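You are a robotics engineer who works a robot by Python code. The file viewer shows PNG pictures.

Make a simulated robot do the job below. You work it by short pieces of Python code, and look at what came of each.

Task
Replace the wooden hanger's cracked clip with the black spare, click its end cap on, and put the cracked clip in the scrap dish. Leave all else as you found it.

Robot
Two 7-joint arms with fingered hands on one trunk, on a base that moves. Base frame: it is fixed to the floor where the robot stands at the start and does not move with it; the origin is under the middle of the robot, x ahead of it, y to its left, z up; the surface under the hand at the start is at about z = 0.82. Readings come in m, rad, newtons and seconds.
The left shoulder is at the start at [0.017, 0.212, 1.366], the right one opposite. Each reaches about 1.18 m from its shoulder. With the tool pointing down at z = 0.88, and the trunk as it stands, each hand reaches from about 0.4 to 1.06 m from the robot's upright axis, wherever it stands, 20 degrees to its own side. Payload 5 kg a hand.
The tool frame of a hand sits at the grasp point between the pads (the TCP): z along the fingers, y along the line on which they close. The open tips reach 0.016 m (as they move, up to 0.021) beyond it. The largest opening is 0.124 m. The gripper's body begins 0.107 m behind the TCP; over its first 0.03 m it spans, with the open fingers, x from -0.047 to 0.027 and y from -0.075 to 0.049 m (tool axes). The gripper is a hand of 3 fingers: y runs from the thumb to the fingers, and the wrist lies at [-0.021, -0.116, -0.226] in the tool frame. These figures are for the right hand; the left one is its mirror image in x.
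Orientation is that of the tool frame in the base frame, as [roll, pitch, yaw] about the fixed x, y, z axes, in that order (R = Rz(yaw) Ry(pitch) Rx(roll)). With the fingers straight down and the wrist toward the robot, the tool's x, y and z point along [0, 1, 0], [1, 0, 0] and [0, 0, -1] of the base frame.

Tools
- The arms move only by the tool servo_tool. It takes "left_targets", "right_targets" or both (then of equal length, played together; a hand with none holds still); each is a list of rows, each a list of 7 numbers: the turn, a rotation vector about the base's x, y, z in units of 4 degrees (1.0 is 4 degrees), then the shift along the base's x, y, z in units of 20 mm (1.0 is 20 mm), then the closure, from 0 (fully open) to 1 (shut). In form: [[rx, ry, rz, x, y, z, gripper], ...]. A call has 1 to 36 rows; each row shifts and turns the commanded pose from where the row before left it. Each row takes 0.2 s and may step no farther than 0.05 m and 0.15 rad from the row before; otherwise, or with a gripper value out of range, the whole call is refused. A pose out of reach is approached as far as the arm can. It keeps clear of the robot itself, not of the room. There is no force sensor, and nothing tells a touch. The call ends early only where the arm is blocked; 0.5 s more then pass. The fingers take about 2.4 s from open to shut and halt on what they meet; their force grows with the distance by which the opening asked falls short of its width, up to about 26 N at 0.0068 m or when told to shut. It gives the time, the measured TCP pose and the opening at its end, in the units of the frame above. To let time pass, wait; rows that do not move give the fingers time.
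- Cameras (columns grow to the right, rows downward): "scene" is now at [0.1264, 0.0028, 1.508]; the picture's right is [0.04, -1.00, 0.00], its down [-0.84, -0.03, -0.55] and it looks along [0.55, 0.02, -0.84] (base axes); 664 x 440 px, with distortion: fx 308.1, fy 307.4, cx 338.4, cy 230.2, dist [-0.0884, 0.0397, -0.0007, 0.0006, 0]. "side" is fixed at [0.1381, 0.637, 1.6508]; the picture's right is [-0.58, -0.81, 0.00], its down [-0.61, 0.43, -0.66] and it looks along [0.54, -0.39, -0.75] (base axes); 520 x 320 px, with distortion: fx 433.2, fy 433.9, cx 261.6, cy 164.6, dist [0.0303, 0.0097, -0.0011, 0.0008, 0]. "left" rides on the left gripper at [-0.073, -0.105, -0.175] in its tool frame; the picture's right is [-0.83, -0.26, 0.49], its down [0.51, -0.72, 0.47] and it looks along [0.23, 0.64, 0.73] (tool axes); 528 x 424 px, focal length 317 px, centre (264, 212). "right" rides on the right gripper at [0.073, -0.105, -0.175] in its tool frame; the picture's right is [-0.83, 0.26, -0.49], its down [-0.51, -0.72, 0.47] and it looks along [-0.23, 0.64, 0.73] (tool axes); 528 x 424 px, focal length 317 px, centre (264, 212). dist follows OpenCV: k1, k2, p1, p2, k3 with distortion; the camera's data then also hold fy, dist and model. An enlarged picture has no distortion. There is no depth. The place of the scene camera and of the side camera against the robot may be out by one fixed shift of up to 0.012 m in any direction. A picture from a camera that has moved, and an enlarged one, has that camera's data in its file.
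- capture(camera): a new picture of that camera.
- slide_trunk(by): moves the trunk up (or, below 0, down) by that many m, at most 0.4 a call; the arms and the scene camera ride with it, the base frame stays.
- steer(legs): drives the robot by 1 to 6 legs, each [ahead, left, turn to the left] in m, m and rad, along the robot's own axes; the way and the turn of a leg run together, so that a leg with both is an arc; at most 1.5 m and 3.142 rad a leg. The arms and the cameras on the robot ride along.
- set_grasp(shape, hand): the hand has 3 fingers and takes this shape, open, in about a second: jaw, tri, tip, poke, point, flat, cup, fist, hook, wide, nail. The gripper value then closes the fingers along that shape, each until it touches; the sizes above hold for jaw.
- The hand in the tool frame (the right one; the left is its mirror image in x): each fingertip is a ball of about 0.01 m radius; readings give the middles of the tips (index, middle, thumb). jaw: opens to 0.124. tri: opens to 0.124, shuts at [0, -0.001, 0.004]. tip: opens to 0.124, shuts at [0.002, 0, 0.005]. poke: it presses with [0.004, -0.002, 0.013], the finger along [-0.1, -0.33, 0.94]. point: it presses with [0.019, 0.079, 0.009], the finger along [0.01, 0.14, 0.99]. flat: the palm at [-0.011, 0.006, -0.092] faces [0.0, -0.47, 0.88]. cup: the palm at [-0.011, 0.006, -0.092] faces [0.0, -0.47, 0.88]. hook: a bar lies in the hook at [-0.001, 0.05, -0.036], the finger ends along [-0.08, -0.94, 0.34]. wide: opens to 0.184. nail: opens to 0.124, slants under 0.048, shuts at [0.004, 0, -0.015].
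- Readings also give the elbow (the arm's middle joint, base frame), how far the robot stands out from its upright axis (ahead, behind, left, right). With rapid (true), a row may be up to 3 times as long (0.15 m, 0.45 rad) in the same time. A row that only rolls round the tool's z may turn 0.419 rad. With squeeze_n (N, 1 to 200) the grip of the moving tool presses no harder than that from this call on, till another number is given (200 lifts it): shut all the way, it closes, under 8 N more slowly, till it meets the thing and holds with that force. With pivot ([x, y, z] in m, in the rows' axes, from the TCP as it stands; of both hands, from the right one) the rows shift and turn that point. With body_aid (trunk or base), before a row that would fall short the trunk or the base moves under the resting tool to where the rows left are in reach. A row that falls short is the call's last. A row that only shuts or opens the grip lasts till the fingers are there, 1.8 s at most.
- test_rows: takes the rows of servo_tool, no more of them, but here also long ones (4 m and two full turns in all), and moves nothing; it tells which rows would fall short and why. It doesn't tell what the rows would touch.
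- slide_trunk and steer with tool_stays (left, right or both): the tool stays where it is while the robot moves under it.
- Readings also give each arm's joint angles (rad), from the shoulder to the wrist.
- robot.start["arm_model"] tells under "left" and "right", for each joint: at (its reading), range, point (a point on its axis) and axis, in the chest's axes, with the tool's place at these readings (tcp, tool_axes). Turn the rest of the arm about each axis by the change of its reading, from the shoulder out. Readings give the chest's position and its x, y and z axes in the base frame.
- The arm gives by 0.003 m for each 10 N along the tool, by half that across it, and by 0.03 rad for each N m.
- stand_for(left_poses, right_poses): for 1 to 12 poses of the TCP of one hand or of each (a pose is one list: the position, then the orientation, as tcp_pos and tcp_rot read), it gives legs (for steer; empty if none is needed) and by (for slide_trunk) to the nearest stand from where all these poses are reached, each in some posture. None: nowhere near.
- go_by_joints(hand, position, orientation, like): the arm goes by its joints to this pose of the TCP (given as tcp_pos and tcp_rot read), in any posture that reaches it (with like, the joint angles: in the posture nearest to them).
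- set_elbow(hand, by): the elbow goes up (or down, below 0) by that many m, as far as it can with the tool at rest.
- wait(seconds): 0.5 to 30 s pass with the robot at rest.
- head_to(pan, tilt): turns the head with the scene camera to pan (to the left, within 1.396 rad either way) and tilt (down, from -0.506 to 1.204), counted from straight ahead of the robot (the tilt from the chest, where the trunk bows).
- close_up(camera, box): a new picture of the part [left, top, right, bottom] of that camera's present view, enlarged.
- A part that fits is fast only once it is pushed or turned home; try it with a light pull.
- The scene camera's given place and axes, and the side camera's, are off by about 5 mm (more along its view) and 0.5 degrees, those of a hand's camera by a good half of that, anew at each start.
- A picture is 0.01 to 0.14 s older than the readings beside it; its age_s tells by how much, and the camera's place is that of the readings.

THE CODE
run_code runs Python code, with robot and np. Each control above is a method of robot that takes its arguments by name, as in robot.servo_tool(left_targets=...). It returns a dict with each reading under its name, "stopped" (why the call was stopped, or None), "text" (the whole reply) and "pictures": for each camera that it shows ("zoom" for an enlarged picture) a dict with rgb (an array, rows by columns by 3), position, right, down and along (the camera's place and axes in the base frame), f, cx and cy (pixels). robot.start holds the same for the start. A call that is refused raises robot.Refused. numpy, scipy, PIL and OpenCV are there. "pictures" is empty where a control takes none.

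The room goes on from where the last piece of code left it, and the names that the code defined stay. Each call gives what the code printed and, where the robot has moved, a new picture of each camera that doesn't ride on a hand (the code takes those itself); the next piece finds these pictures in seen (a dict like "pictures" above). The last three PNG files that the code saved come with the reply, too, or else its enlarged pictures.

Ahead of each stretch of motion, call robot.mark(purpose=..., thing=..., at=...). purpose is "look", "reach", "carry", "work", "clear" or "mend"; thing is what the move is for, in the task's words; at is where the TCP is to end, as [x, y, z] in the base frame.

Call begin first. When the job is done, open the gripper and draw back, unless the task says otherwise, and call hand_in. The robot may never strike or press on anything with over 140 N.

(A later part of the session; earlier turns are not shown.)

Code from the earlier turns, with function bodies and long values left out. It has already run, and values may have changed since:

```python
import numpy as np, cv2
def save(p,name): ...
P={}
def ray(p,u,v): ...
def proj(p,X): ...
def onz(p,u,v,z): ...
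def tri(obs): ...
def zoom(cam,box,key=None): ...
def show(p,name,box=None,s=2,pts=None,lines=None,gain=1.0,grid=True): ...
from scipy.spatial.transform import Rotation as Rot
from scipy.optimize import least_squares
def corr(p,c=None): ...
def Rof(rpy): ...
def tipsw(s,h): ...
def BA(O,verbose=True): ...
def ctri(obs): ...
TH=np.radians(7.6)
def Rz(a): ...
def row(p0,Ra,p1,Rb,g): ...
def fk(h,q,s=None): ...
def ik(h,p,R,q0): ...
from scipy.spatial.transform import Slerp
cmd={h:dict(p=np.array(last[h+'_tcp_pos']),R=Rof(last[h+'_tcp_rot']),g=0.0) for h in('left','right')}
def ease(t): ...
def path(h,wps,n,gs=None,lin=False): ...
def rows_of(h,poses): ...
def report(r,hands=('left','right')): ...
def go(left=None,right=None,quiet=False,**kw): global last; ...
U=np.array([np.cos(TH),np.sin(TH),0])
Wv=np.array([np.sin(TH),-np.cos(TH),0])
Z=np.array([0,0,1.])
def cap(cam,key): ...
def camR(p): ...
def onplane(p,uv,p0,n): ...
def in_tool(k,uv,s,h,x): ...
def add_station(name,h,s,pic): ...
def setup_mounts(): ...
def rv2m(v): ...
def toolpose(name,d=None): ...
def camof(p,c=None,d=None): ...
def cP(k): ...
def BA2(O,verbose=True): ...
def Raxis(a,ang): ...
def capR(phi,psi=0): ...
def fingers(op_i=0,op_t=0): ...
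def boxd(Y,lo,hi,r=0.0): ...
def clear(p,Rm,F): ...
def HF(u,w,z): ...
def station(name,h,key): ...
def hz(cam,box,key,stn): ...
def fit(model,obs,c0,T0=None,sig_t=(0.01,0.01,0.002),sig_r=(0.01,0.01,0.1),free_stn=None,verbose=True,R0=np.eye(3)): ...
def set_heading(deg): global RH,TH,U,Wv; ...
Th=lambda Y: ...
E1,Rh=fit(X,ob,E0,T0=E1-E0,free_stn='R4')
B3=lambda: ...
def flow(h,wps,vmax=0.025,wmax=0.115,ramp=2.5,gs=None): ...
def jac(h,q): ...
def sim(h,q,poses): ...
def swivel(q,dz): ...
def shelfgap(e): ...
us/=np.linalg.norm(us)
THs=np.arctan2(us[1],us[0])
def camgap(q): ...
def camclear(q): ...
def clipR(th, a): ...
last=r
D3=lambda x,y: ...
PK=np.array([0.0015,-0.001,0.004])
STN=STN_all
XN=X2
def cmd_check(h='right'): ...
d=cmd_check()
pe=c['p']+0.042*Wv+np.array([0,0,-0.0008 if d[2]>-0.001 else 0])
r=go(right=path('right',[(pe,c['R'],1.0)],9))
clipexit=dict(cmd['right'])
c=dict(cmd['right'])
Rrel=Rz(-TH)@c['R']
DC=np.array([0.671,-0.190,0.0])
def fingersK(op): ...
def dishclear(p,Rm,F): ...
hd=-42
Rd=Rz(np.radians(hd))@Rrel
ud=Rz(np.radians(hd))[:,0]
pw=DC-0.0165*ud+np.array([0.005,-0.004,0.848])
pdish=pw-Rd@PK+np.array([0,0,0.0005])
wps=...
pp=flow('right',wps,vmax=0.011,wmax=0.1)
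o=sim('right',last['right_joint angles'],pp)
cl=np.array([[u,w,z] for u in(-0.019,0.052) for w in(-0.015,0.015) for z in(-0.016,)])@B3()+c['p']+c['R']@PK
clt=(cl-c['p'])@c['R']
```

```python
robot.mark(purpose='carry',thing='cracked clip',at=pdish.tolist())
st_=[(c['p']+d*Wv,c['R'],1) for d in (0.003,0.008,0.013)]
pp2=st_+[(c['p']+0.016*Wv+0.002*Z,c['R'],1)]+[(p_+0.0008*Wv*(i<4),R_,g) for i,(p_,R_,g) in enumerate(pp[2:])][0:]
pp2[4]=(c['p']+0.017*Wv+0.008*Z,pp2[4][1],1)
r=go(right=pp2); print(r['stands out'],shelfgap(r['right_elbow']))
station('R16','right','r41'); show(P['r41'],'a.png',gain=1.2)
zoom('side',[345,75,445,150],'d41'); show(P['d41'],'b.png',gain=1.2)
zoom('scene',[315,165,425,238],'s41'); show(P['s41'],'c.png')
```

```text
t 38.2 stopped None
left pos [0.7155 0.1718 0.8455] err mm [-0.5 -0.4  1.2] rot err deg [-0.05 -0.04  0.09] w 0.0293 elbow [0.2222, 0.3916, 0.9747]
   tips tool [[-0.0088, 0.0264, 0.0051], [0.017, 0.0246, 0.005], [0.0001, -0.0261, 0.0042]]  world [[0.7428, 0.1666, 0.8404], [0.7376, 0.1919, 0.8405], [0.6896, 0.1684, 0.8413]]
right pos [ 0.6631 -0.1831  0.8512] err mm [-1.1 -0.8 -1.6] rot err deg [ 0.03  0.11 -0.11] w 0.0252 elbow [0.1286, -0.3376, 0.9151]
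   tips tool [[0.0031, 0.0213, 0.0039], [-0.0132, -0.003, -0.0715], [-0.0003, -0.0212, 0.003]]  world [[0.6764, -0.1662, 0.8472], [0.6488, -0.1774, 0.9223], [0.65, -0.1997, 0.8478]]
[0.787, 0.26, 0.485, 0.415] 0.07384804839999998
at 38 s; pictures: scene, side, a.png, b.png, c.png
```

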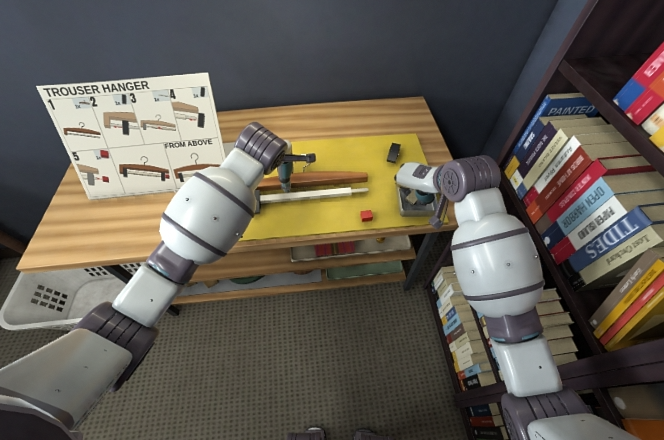

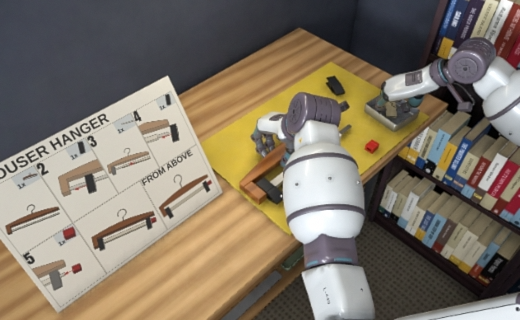

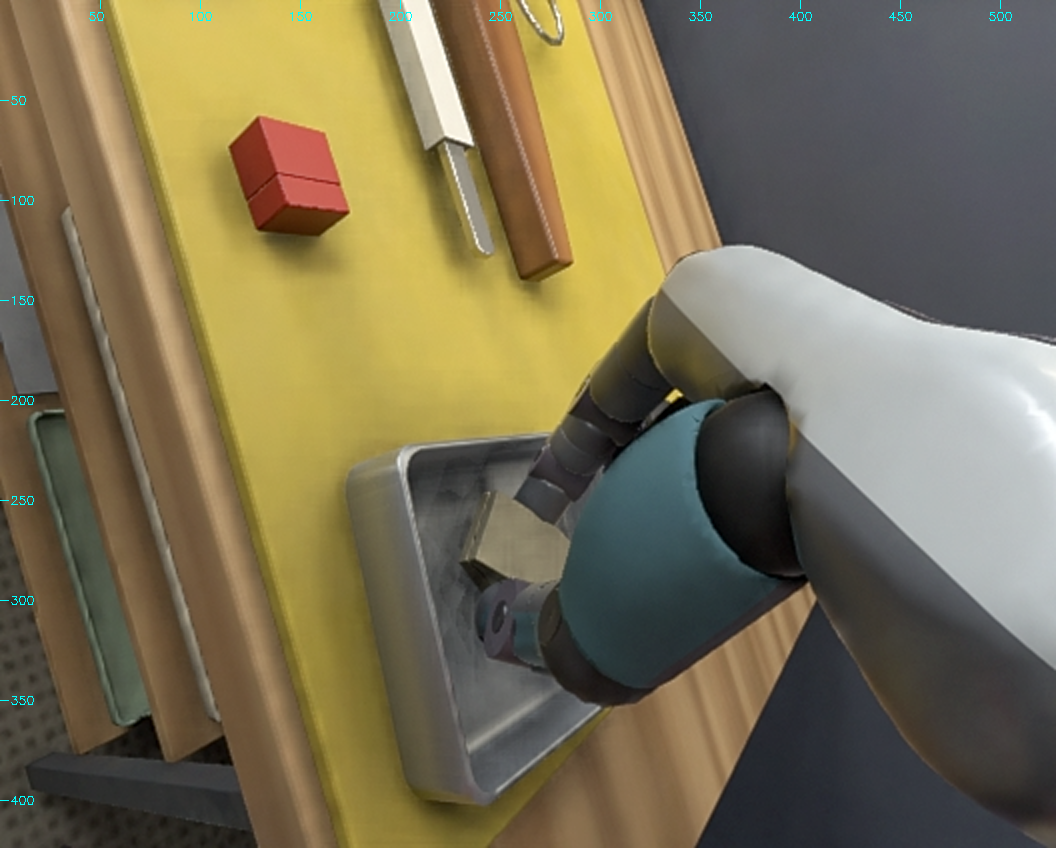

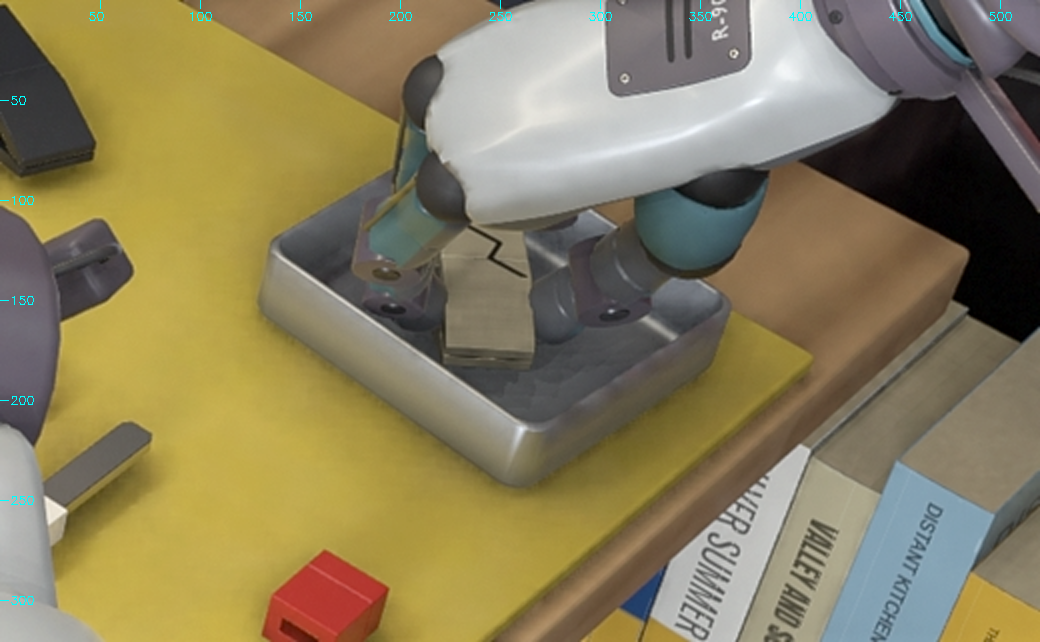

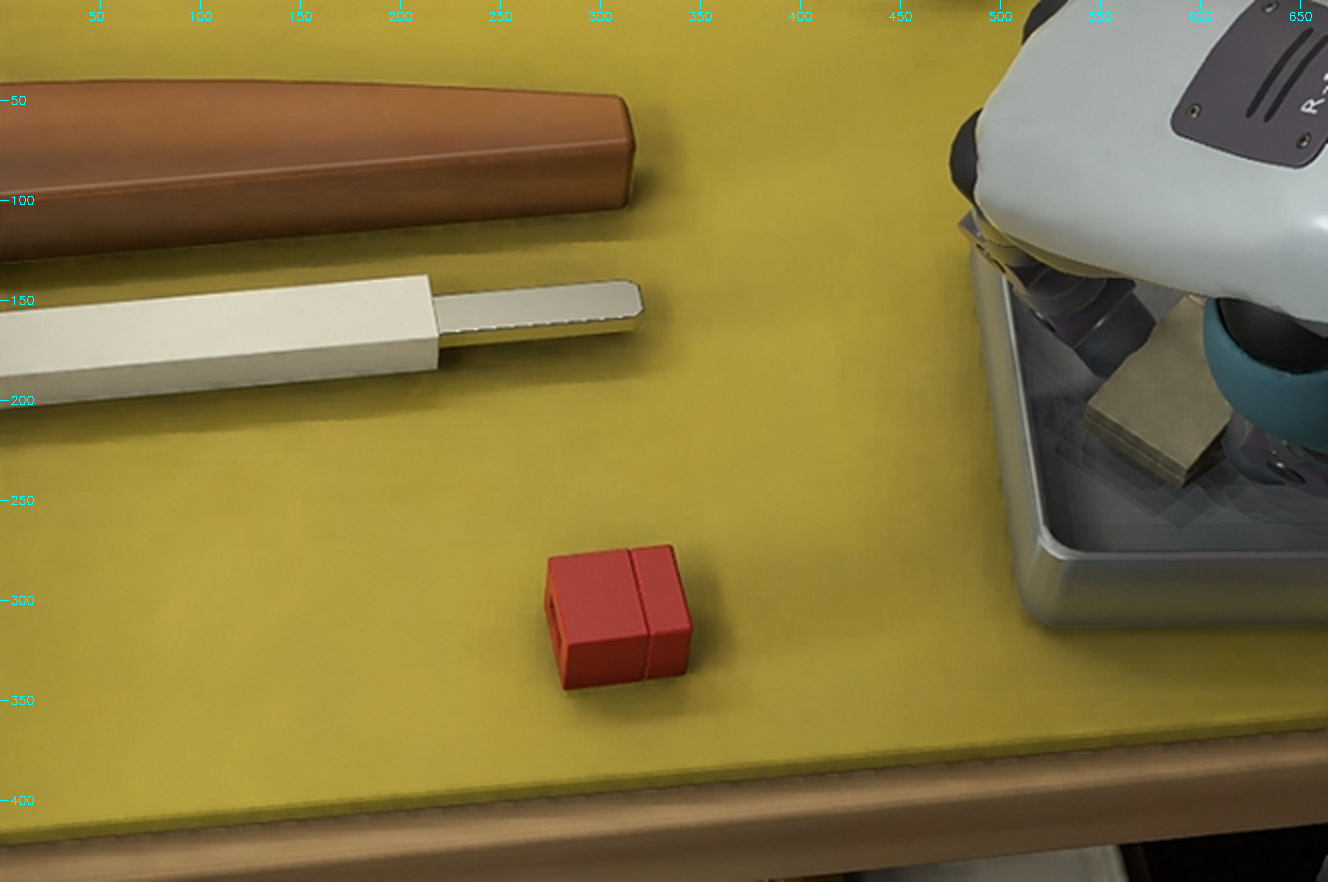

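```python
hz('right',[190,55,300,145],'r42','R16'); show(P['r42'],'a.png')
zoom('side',[315,105,400,157],'d42'); show(P['d42'],'b.png',box=[130,90,290,220],s=6)
c=dict(cmd['right'])
robot.mark(purpose='clear',thing='cracked clip',at=(c['p']+0.04*Z).tolist())
r=go(right=[(c['p'],c['R'],0.72)],quiet=True); print(r['right_grip_width'])
so=(XN['sC']+XN['sD'])/2; pws=so-0.016*us; pws[2]=0.8442
RS=Rz(THs)@Rrel; ps=pws-RS@PK; pspre=ps+np.array([0,0,0.022])
wps=[(c['p']+np.array([-0.003,0,0.036]),c['R'],0.72),(np.array([0.75,-0.155,0.893]),Rz(np.radians(-28))@Rrel,0.68),(pspre,RS,0.68)]
pp=flow('right',wps,vmax=0.022,wmax=0.1); o=sim('right',last['right_joint angles'],pp); print(len(pp),min(shelfgap(e) for _,e in o),camclear(o[-1][0]))
robot.mark(purpose='reach',thing='black spare clip',at=ps.tolist())
r=go(right=pp)
station('R17','right','r43'); hz('right',[190,205,330,345],'r44','R17'); q=cP('r44')
show(P['r44'],'c.png',gain=1.8,pts=[proj(q,XN[n]) for n in ['sC','sD','sE','sF']]+list(proj(q,tipsw(last,'right'))))
```

```text
0.036
14 0.05728766301187535 0.03396139151355087
t 43.0 stopped None
left pos [0.7156 0.1716 0.8455] err mm [-0.4 -0.6  1.2] rot err deg [-0.05 -0.04  0.09] w 0.0293 elbow [0.2222, 0.3916, 0.9747]
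   tips tool [[-0.0078, 0.0259, 0.0047], [0.0154, 0.0254, 0.0051], [0.0001, -0.0261, 0.0042]]  world [[0.7423, 0.1673, 0.8408], [0.7387, 0.1903, 0.8404], [0.6897, 0.1682, 0.8413]]
right pos [ 0.8279 -0.1327  0.8686] err mm [ 1.   1.  -1.9] rot err deg [-0.06  0.36  0.03] w 0.0378 elbow [0.3034, -0.3248, 0.9983]
   tips tool [[0.0018, 0.0292, 0.0047], [-0.0126, -0.0037, -0.0568], [0.0002, -0.03, 0.003]]  world [[0.836, -0.1045, 0.8645], [0.8175, -0.1355, 0.9259], [0.8206, -0.1617, 0.8648]]
at 43 s; pictures: scene, side, a.png, b.png, c.png
```

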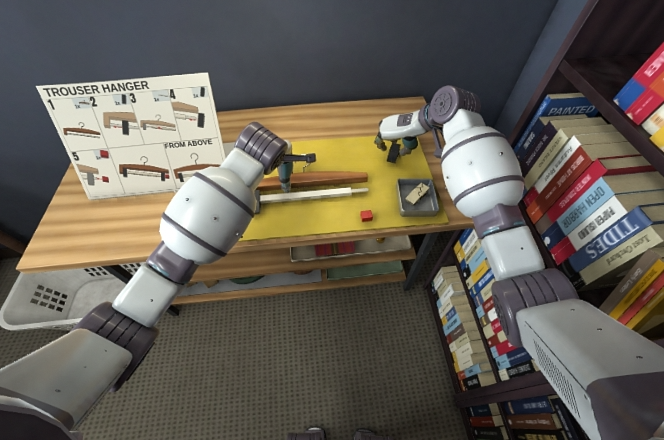

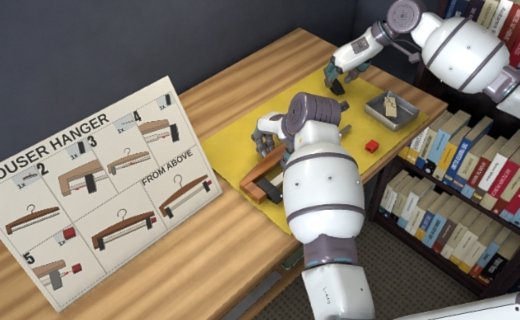

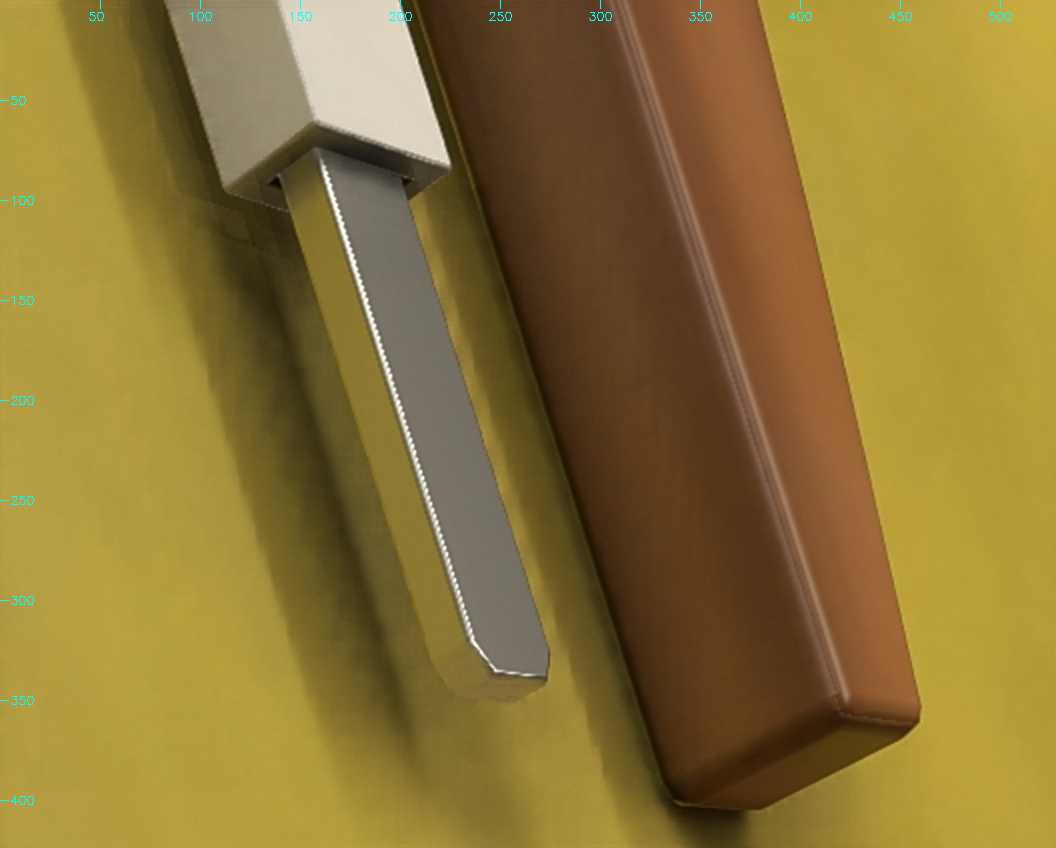

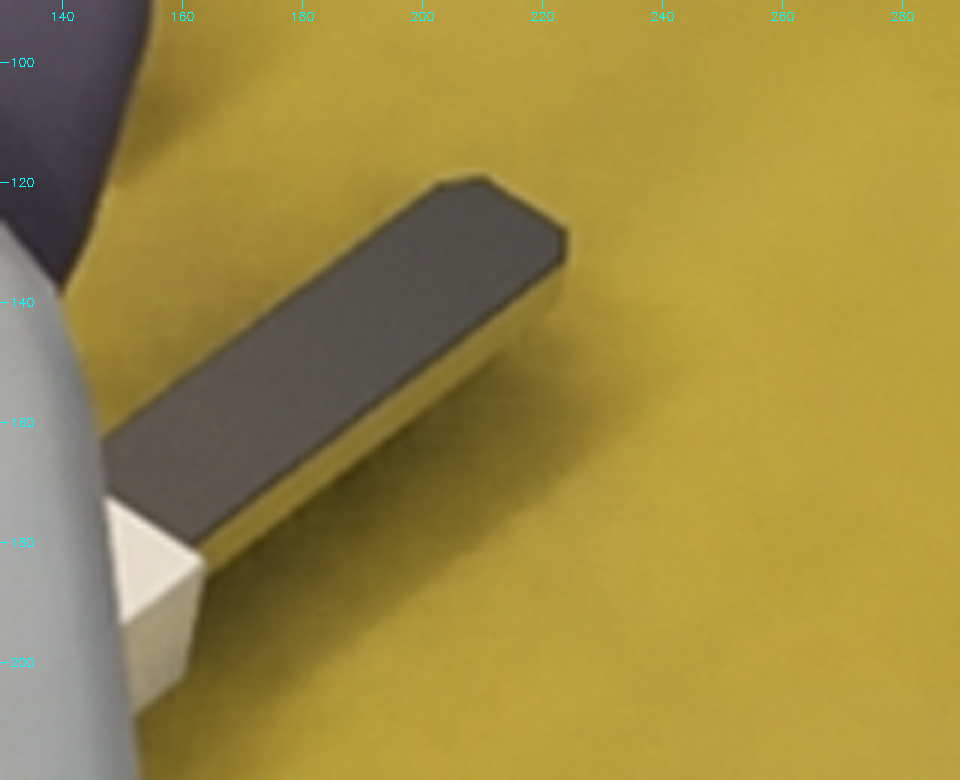

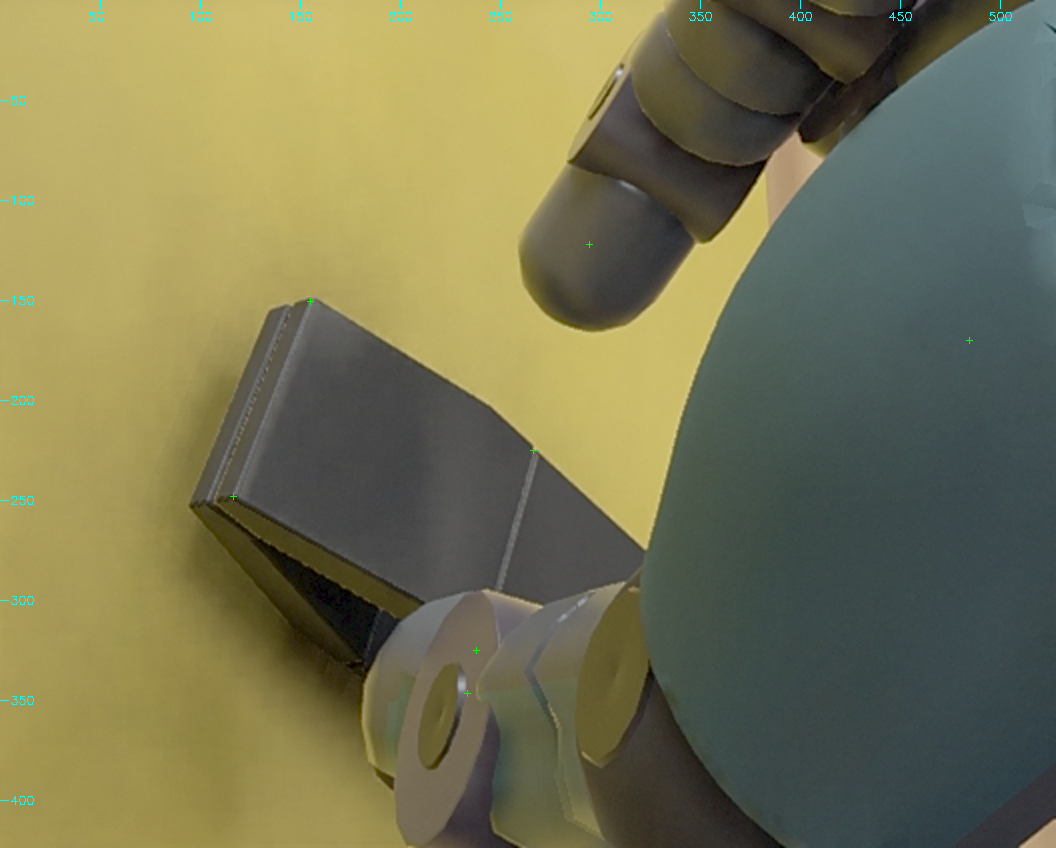

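```python
offR=cmd['right']['p']-toolpose('R17')[0]; print(offR)
offR=np.array([offR[0]*.7,offR[1]*.7,0.0015])
robot.mark(purpose='reach',thing='black spare clip',at=ps.tolist())
pp=path('right',[(ps+offR,RS,0.70)],5)+[(ps+offR,RS,0.75),(ps+offR,RS,0.79),(ps+offR,RS,1.0)]
r=go(right=pp)
station('R18','right','r45'); hz('right',[190,205,330,345],'r46','R18'); q=cP('r46')
show(P['r46'],'a.png',gain=1.8,pts=[proj(q,XN[n]) for n in ['sC','sD','sE','sF']])
zoom('scene',[350,110,460,183],'s46'); q=cP('s46'); show(P['s46'],'b.png',gain=1.6,box=[130,80,430,350],s=3,pts=[proj(q,XN[n]) for n in ['sC','sD','sE','sF']])
show(P['r40'],'c.png',gain=1.3)
```

```text
[-0.0005 -0.0003  0.0008]
t 46.0 stopped None
left pos [0.7156 0.1716 0.8455] err mm [-0.4 -0.6  1.2] rot err deg [-0.05 -0.04  0.09] w 0.0293 elbow [0.2222, 0.3916, 0.9747]
   tips tool [[-0.0078, 0.0259, 0.0047], [0.0154, 0.0254, 0.0051], [0.0001, -0.0261, 0.0042]]  world [[0.7423, 0.1673, 0.8408], [0.7387, 0.1903, 0.8404], [0.6897, 0.1682, 0.8413]]
right pos [ 0.8261 -0.1347  0.8492] err mm [-0.4 -0.8 -0.8] rot err deg [-0.09  0.25 -0.08] w 0.025 elbow [0.3013, -0.3218, 0.9967]
   tips tool [[0.0029, 0.0201, 0.0058], [-0.012, -0.0036, -0.0664], [-0.0013, -0.0216, 0.003]]  world [[0.8312, -0.115, 0.8434], [0.8115, -0.1365, 0.9152], [0.8224, -0.156, 0.8462]]
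at 46 s; pictures: scene, side, a.png, b.png, c.png
```

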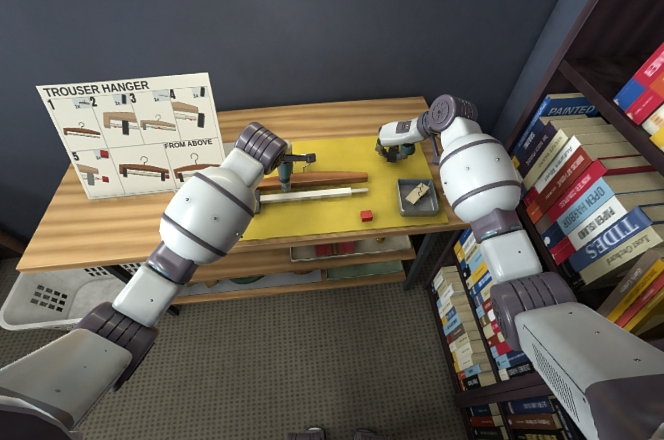

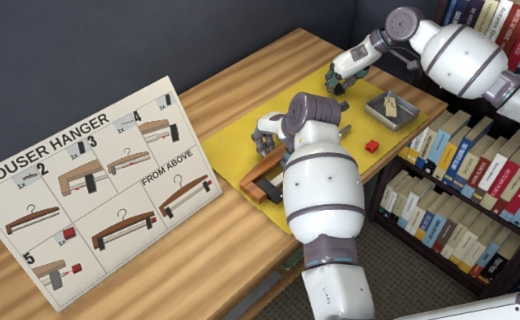

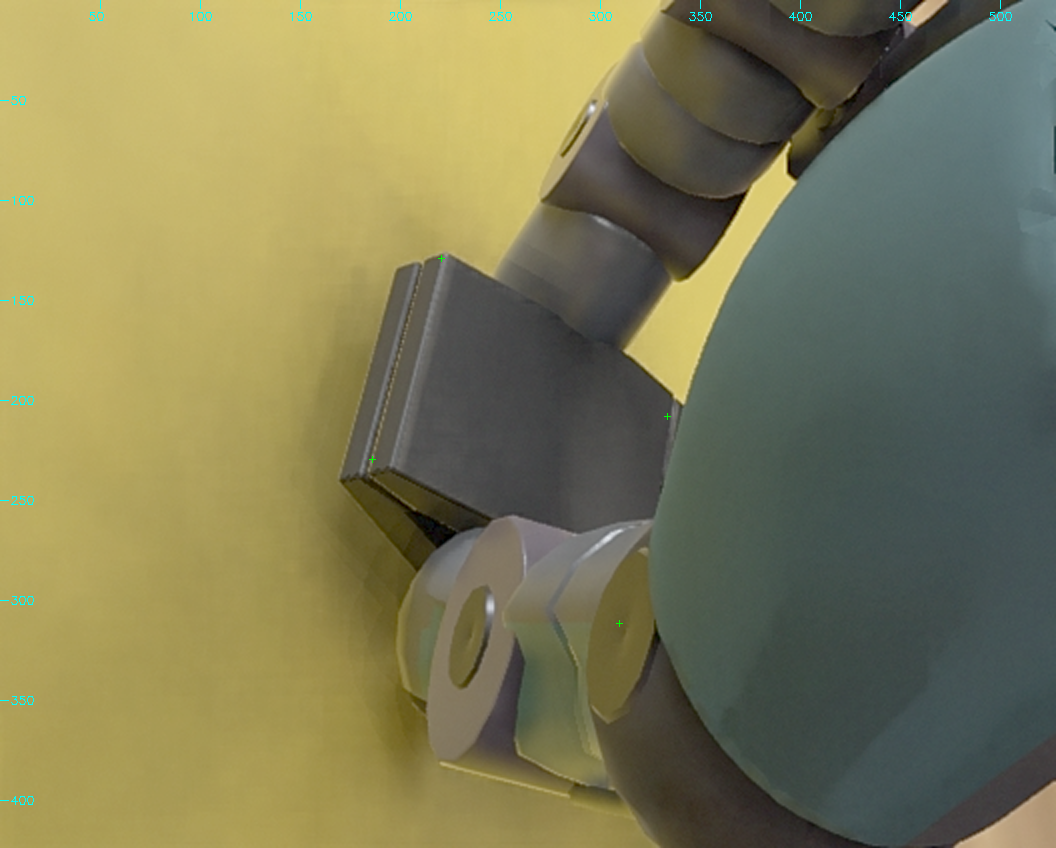

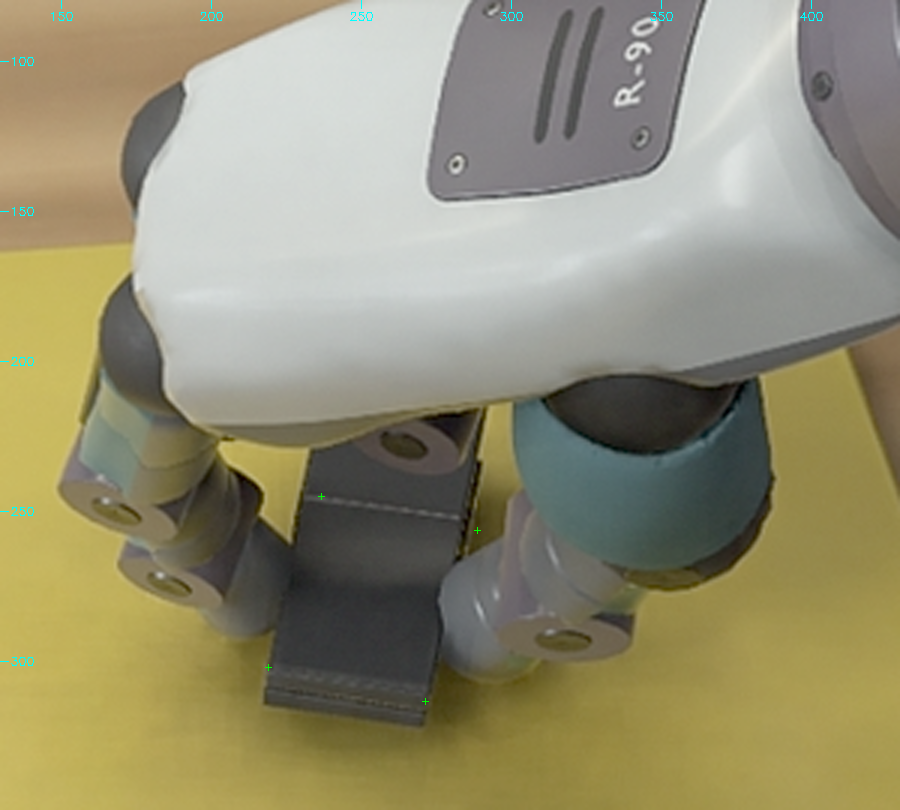

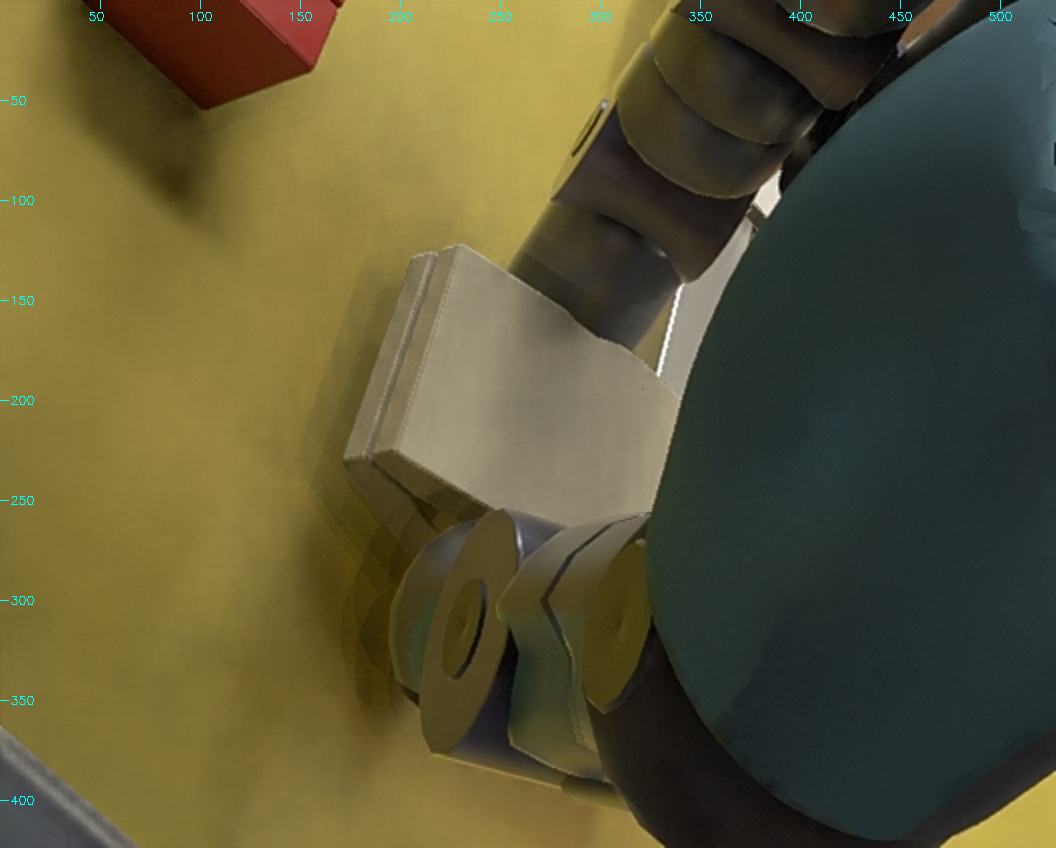

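```python
def fix_station(stn,obs,ref,verbose=True):
    def res(x):
        r=[]
        for k,o in obs.items():
            q=camof(P[k],None,x)
            for n,uv in o.items(): r+=list((proj(q,ref[n])-uv)/(0.6+0.00015*q['f']/np.linalg.norm(ref[n]-q['position'])))
        return np.r_[r,x[:3]/0.0008,x[3:]/0.0015]
    s=least_squares(res,np.zeros(6),x_scale=0.001,loss='soft_l1'); STN[stn]['d']=s.x
    if verbose: print(stn,s.x,'res',np.round(s.fun[:-6],1))
fix_station('R16',{'r41':dict(cNL=(129.5,58),cFL=(162,66),cFR=(174,105.5),cNR=(143,103),cNRb=(129,115),cFRb=(159,117.5),cNLb=(114.5,74))},XN)
BAR={}
for n,o in dict(bTN=dict(r42=(236,320),d42=(223.9,133.3),s41=(318.5,158.5)),bTN2=dict(r42=(248,335),d42=(224.1,128.1),s41=(322,153)),bTF2=dict(r42=(273,338),d42=(210.2,118.9),s41=(319.5,142.5)),bTF=dict(r42=(275,326),d42=(202.6,120.2),s41=(314,139.5)),
  slN=dict(r42=(158,60),d42=(163.6,183.3),s41=(219.5,168)),slF=dict(r42=(225,83),s41=(213.5,137.5)),slNb=dict(r42=(112,96),d42=(160.4,201.6),s41=(218.5,184.5))).items():
    BAR[n],e=ctri(o); print(n,BAR[n],e,np.round(1000*B3()@(BAR[n]-E1),1))
pn_=BAR['bTN']
for uv in [(161,80),(236,320),(141,92),(214,325),(224,347)]: print('near face',np.round(1000*B3()@(onplane(cP('r42'),uv,pn_,U)-E1),1))
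CM={}
for s_,nm in((-1,'L'),(1,'R')):
    w=s_*0.0137
    CM.update({'h'+nm:(0.0248,w,0.011),'hb'+nm:(0.0248,w,-0.011),'r'+nm:(-0.011,w,0.011),'k'+nm:(-0.0214,w,0.011),'t'+nm:(-0.0461,w,0.0037),'tb'+nm:(-0.0463,w,-0.0037),'tm'+nm:(-0.0465,w,0.0)})
CM={k:np.array(v) for k,v in CM.items()}
def frame(th): return np.array([[np.cos(th),np.sin(th),0],[np.sin(th),-np.cos(th),0],[0,0,1]]).T   # columns u,w,z (left-handed, used only to place points)
def fitobj(M,obs,c0,th,stn=None,sig_r=0.1,verbose=True):
    mod={k:frame(th)@v for k,v in M.items()}
    if stn: d0=STN[stn]['d'].copy()
    c,Rm=fit(mod,obs,np.zeros(3),T0=np.array(c0),sig_t=(0.02,0.02,0.02),sig_r=(sig_r,)*3,free_stn=stn,verbose=verbose)
    return c,Rm
fix_station('R15',{'r39':dict(cNL=(214,164.5),cFL=(236.5,188),cFR=(224.5,214.5),cNR=(201,190),cNRb=(183,200),cFRb=(207,222.5)),'r40':dict(cFR=(156,35),cFRb=(102,54))},XN)
S3=lambda x,y,x0,y0,s=3:((x+.5)/s-.5+x0,(y+.5)/s-.5+y0)
obX={'r40':dict(tL=(232,122),tR=(198,225),tbL=(206,128),tbR=(171,230),kL=(315,174),rL=(340,198)),
's40':dict(tL=S3(531,490,150,60),tR=S3(712,470,150,60),tbL=S3(527,521,150,60),tbR=S3(706,501,150,60)),
'd40':dict(hL=(163.5,88),hR=(202.5,57.5),hbL=(159,123),tL=(295,176),tbL=(292,190),tR=(332,147))}
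cX,RX=fitobj(CM,obX,E1-0.002*Wv,TH); print('cracked hub at exit',np.round(1000*B3()@(cX-E1),1))
pt,Rt=toolpose('R15'); print('in tool',(cX-pt)@Rt)
zoom('side',[295,60,380,115],'d46'); show(P['d46'],'a.png',gain=1.8)
```

```text
R16 [ 0.0004  0.0001  0.0008  0.0002  0.0002 -0.0002] res [-0.4 -0.1 -0.   0.7  0.8  0.7  1.1 -0.8  0.2 -0.2 -0.2  0.5 -0.6 -1.5]
bTN [ 0.6864 -0.0573  0.8419] [0.4, 0.4, 0.6] [ -7.2 -13.5   2.6]
bTN2 [ 0.689  -0.0593  0.8421] [0.1, 0.4, 0.3] [ -5.  -11.1   2.8]
bTF2 [ 0.6962 -0.0582  0.842 ] [0.3, 0.2, 0.4] [  2.3 -11.    2.7]
bTF [ 0.698  -0.0555  0.8417] [0.3, 0.3, 0.5] [  4.5 -13.5   2.5]
slN [ 0.6764 -0.0119  0.845 ] [0.3, 0.2, 0.2] [ -9.9 -59.8   5.7]
slF [ 0.6946 -0.0091  0.8452] [0.3, 0.3] [  8.4 -59.7   5.9]
slNb [ 0.6764 -0.0121  0.8334] [0.2, 0.1, 0.3] [-10.  -59.7  -5.8]
near face [ -7.2 -58.    3.6]
near face [ -7.2 -13.6   3.1]
near face [ -7.2 -58.5  -1.3]
near face [ -7.2 -14.9  -1.7]
near face [ -7.2 -10.5  -1.1]
R15 [ 0.0001 -0.0003 -0.0002  0.0001 -0.      0.0001] res [ 0.9 -0.3  0.4  0.2 -0.   2.  -1.4  3.2 -0.1  0.4 -0.7  0.2  0.3 -0.9 -0.2 -0.4]
centre [ 0.6947 -0.066   0.84  ] rot deg [-0.8161  0.2381  1.1568] stn [0. 0. 0. 0. 0. 0.]
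{('r40', 'tL'): [-1.7, -1.0], ('r40', 'tR'): [-0.6, -0.2], ('r40', 'tbL'): [-0.4, -0.7], ('r40', 'tbR'): [0.1, -0.5], ('r40', 'kL'): [1.9, 1.6], ('r40', 'rL'): [1.0, 1.5], ('s40', 'tL'): [0.1, 0.1], ('s40', 'tR'): [-0.5, -0.6], ('s40', 'tbL'): [0.4, 0.3], ('s40', 'tbR'): [0.0, -0.3], ('d40', 'hL'): [0.8, -0.3], ('d40', 'hR'): [-0.4, -0.4], ('d40', 'hbL'): [-0.9, 1.2], ('d40', 'tL'): [-0.2, 1.9], ('d40', 'tbL'): [0.4, 0.4], ('d40', 'tR'): [0.1, -1.4]}
cracked hub at exit [-0.4 -3.6  0.8]
in tool [-0.0213  0.0016  0.0179]
at 46 s; pictures: a.png
```

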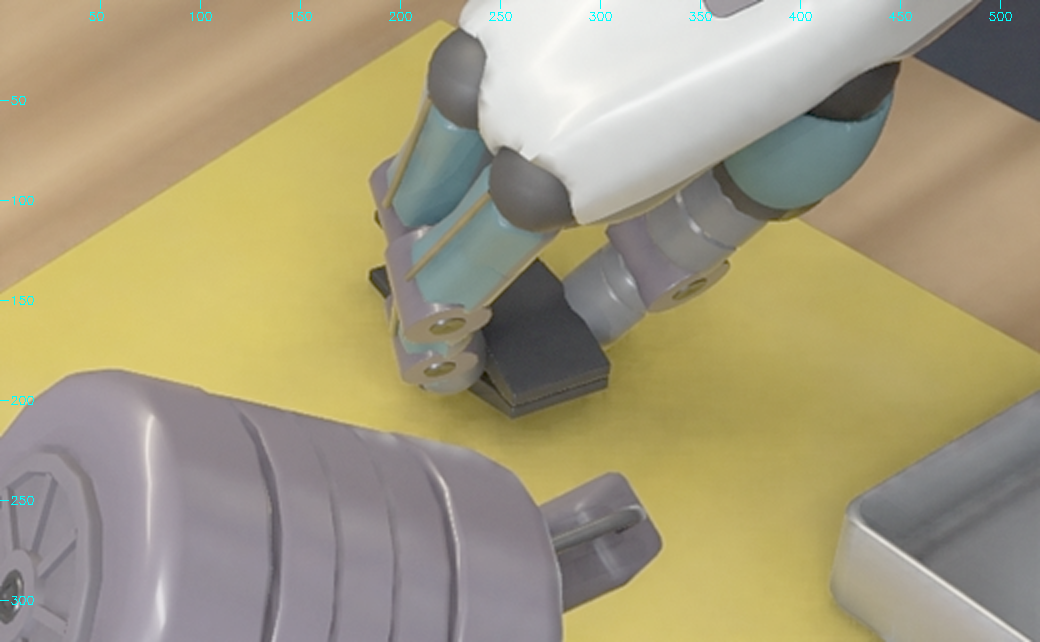

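```python
obS={'r46':dict(tL=(223,127),tR=(196,234),tbL=(199,134),tbR=(170,241),kL=(311,174),rL=(338,199)),
's46':dict(tbL=S3(263,704,130,80),tbR=S3(424,726,130,80),rL=S3(303,497,130,80),rR=S3(461,520,130,80)),
'd46':dict(tL=(256,196),tR=(304.5,182),tbL=(256,209),tbR=(303.5,194),hbL=(184.5,140))}
cS,RSp=fitobj(CM,obS,so+0.011*us-0.011*Z,THs,stn='R18')
pt,Rt=toolpose('R18'); hub_t=(cS-pt)@Rt; Rclip_t=Rt.T@RSp@Rz(THs); print('hub in tool',hub_t)
BT=E1+np.array([-0.0013,-0.011,0.0005])@B3()   # centre of the bar's tip face
def tool_for_clip(hub,Rc):
    Rt_=Rc@Rclip_t.T; return hub-Rt_@hub_t,Rt_
pins,Rins=tool_for_clip(BT+(0.0148+0.009)*Wv+0.0005*Z,Rz(TH))
print(pins,np.degrees(Rot.from_matrix(Rins@clipexit['R'].T).as_rotvec()))
c=dict(cmd['right']); S_=Slerp([0,1],Rot.from_matrix([c['R'],Rins]))
offR=np.array([0.0006,0,0.0012])
wps=[(c['p']+np.array([-0.004,0.002,0.028]),S_(0.08).as_matrix(),1),(np.array([0.74,-0.108,0.888]),S_(0.65).as_matrix(),1),(pins+offR+np.array([0.002,-0.002,0.026]),Rins,1),(pins+offR,Rins,1)]
pp=flow('right',wps,vmax=0.016,wmax=0.1); o=sim('right',last['right_joint angles'],pp); print(len(pp),min(shelfgap(e) for _,e in o),camclear(o[-1][0]))
cl=np.array([hub_t+Rclip_t@np.array([u,w,-0.011]) for u in(-0.046,0.025) for w in(-0.015,0.015)])
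for p_,R_,g in pp: Y=p_+cl@R_.T; print(np.round([Y[:,0].min(),Y[:,0].max(),Y[:,1].min(),Y[:,1].max(),Y[:,2].min()],3))
```

```text
centre [ 0.8529 -0.1389  0.839 ] rot deg [-1.6641  0.8795  4.1798] stn [-0.0006  0.0005 -0.0004  0.      0.0001  0.    ]
{('r46', 'tL'): [0.1, -0.0], ('r46', 'tR'): [0.1, 0.5], ('r46', 'tbL'): [-0.5, -0.2], ('r46', 'tbR'): [-0.1, -1.2], ('r46', 'kL'): [0.7, 1.7], ('r46', 'rL'): [-1.6, -1.5], ('s46', 'tbL'): [0.3, -0.9], ('s46', 'tbR'): [-0.2, -0.3], ('s46', 'rL'): [0.5, 0.1], ('s46', 'rR'): [0.7, -0.0], ('d46', 'tL'): [0.5, 1.2], ('d46', 'tR'): [0.2, -0.3], ('d46', 'tbL'): [-0.7, 0.1], ('d46', 'tbR'): [-0.2, -0.4], ('d46', 'hbL'): [-0.4, -0.3]}
hub in tool [-0.0214  0.0026  0.0191]
[ 0.6697 -0.0879  0.8497] [ 1.7401  0.0968 -4.2405]
17 0.03510846340938725 0.018447879920014017
[ 0.805  0.881 -0.159 -0.115  0.832]
[ 0.805  0.88  -0.158 -0.115  0.841]
[ 0.802  0.877 -0.156 -0.113  0.856]
[ 0.791  0.865 -0.15  -0.11   0.861]
[ 0.778  0.852 -0.144 -0.107  0.863]
[ 0.765  0.838 -0.138 -0.103  0.865]
[ 0.751  0.823 -0.133 -0.1    0.866]
[ 0.738  0.809 -0.127 -0.097  0.867]
[ 0.724  0.795 -0.123 -0.091  0.867]
[ 0.709  0.782 -0.12  -0.086  0.867]
[ 0.695  0.768 -0.117 -0.081  0.866]
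[ 0.68   0.754 -0.114 -0.076  0.865]
[ 0.666  0.74  -0.11  -0.071  0.862]
[ 0.652  0.727 -0.107 -0.066  0.857]
[ 0.65   0.724 -0.105 -0.064  0.843]
[ 0.649  0.724 -0.104 -0.064  0.834]
[ 0.649  0.724 -0.104 -0.064  0.83 ]
at 46 s; pictures: none, as the robot has not moved
```

```python
robot.mark(purpose='carry',thing='black spare clip',at=pins.tolist())
r=go(right=pp+[pp[-1]]); print(r['stands out'],shelfgap(r['right_elbow']))
def look_clip(stn,i):
    station(stn,'right','r%da'%i); hz('right',[170,150,330,300],'r%d'%i,stn); zoom('scene',[315,165,425,238],'s%d'%i); zoom('side',[315,105,400,157],'d%d'%i)
    show(P['r%d'%i],'a.png',gain=1.8)
    show(P['s%d'%i],'b.png',box=[190,100,460,360],s=4,gain=1.8)
    show(P['d%d'%i],'c.png',box=[140,20,400,210],s=4,gain=2.4)
look_clip('R19',50)
```

```text
t 50.0 stopped None
left pos [0.7155 0.1716 0.8455] err mm [-0.5 -0.6  1.2] rot err deg [-0.05 -0.04  0.09] w 0.0293 elbow [0.2222, 0.3916, 0.9747]
   tips tool [[-0.0078, 0.0259, 0.0047], [0.0154, 0.0254, 0.0051], [0.0001, -0.0261, 0.0042]]  world [[0.7422, 0.1673, 0.8408], [0.7386, 0.1903, 0.8404], [0.6896, 0.1682, 0.8413]]
right pos [ 0.6706 -0.0895  0.8519] err mm [ 0.3 -1.6  1. ] rot err deg [-0.17  0.28 -0.11] w 0.025 elbow [0.2102, -0.3625, 0.9535]
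   tips tool [[0.0029, 0.0201, 0.0058], [-0.0113, -0.003, -0.0715], [0.0009, -0.0209, 0.0027]]  world [[0.6684, -0.0691, 0.8467], [0.6552, -0.0982, 0.9222], [0.6725, -0.1101, 0.8478]]
[0.787, 0.26, 0.485, 0.447] 0.03857875480000003
at 50 s; pictures: scene, side, a.png, b.png, c.png
```

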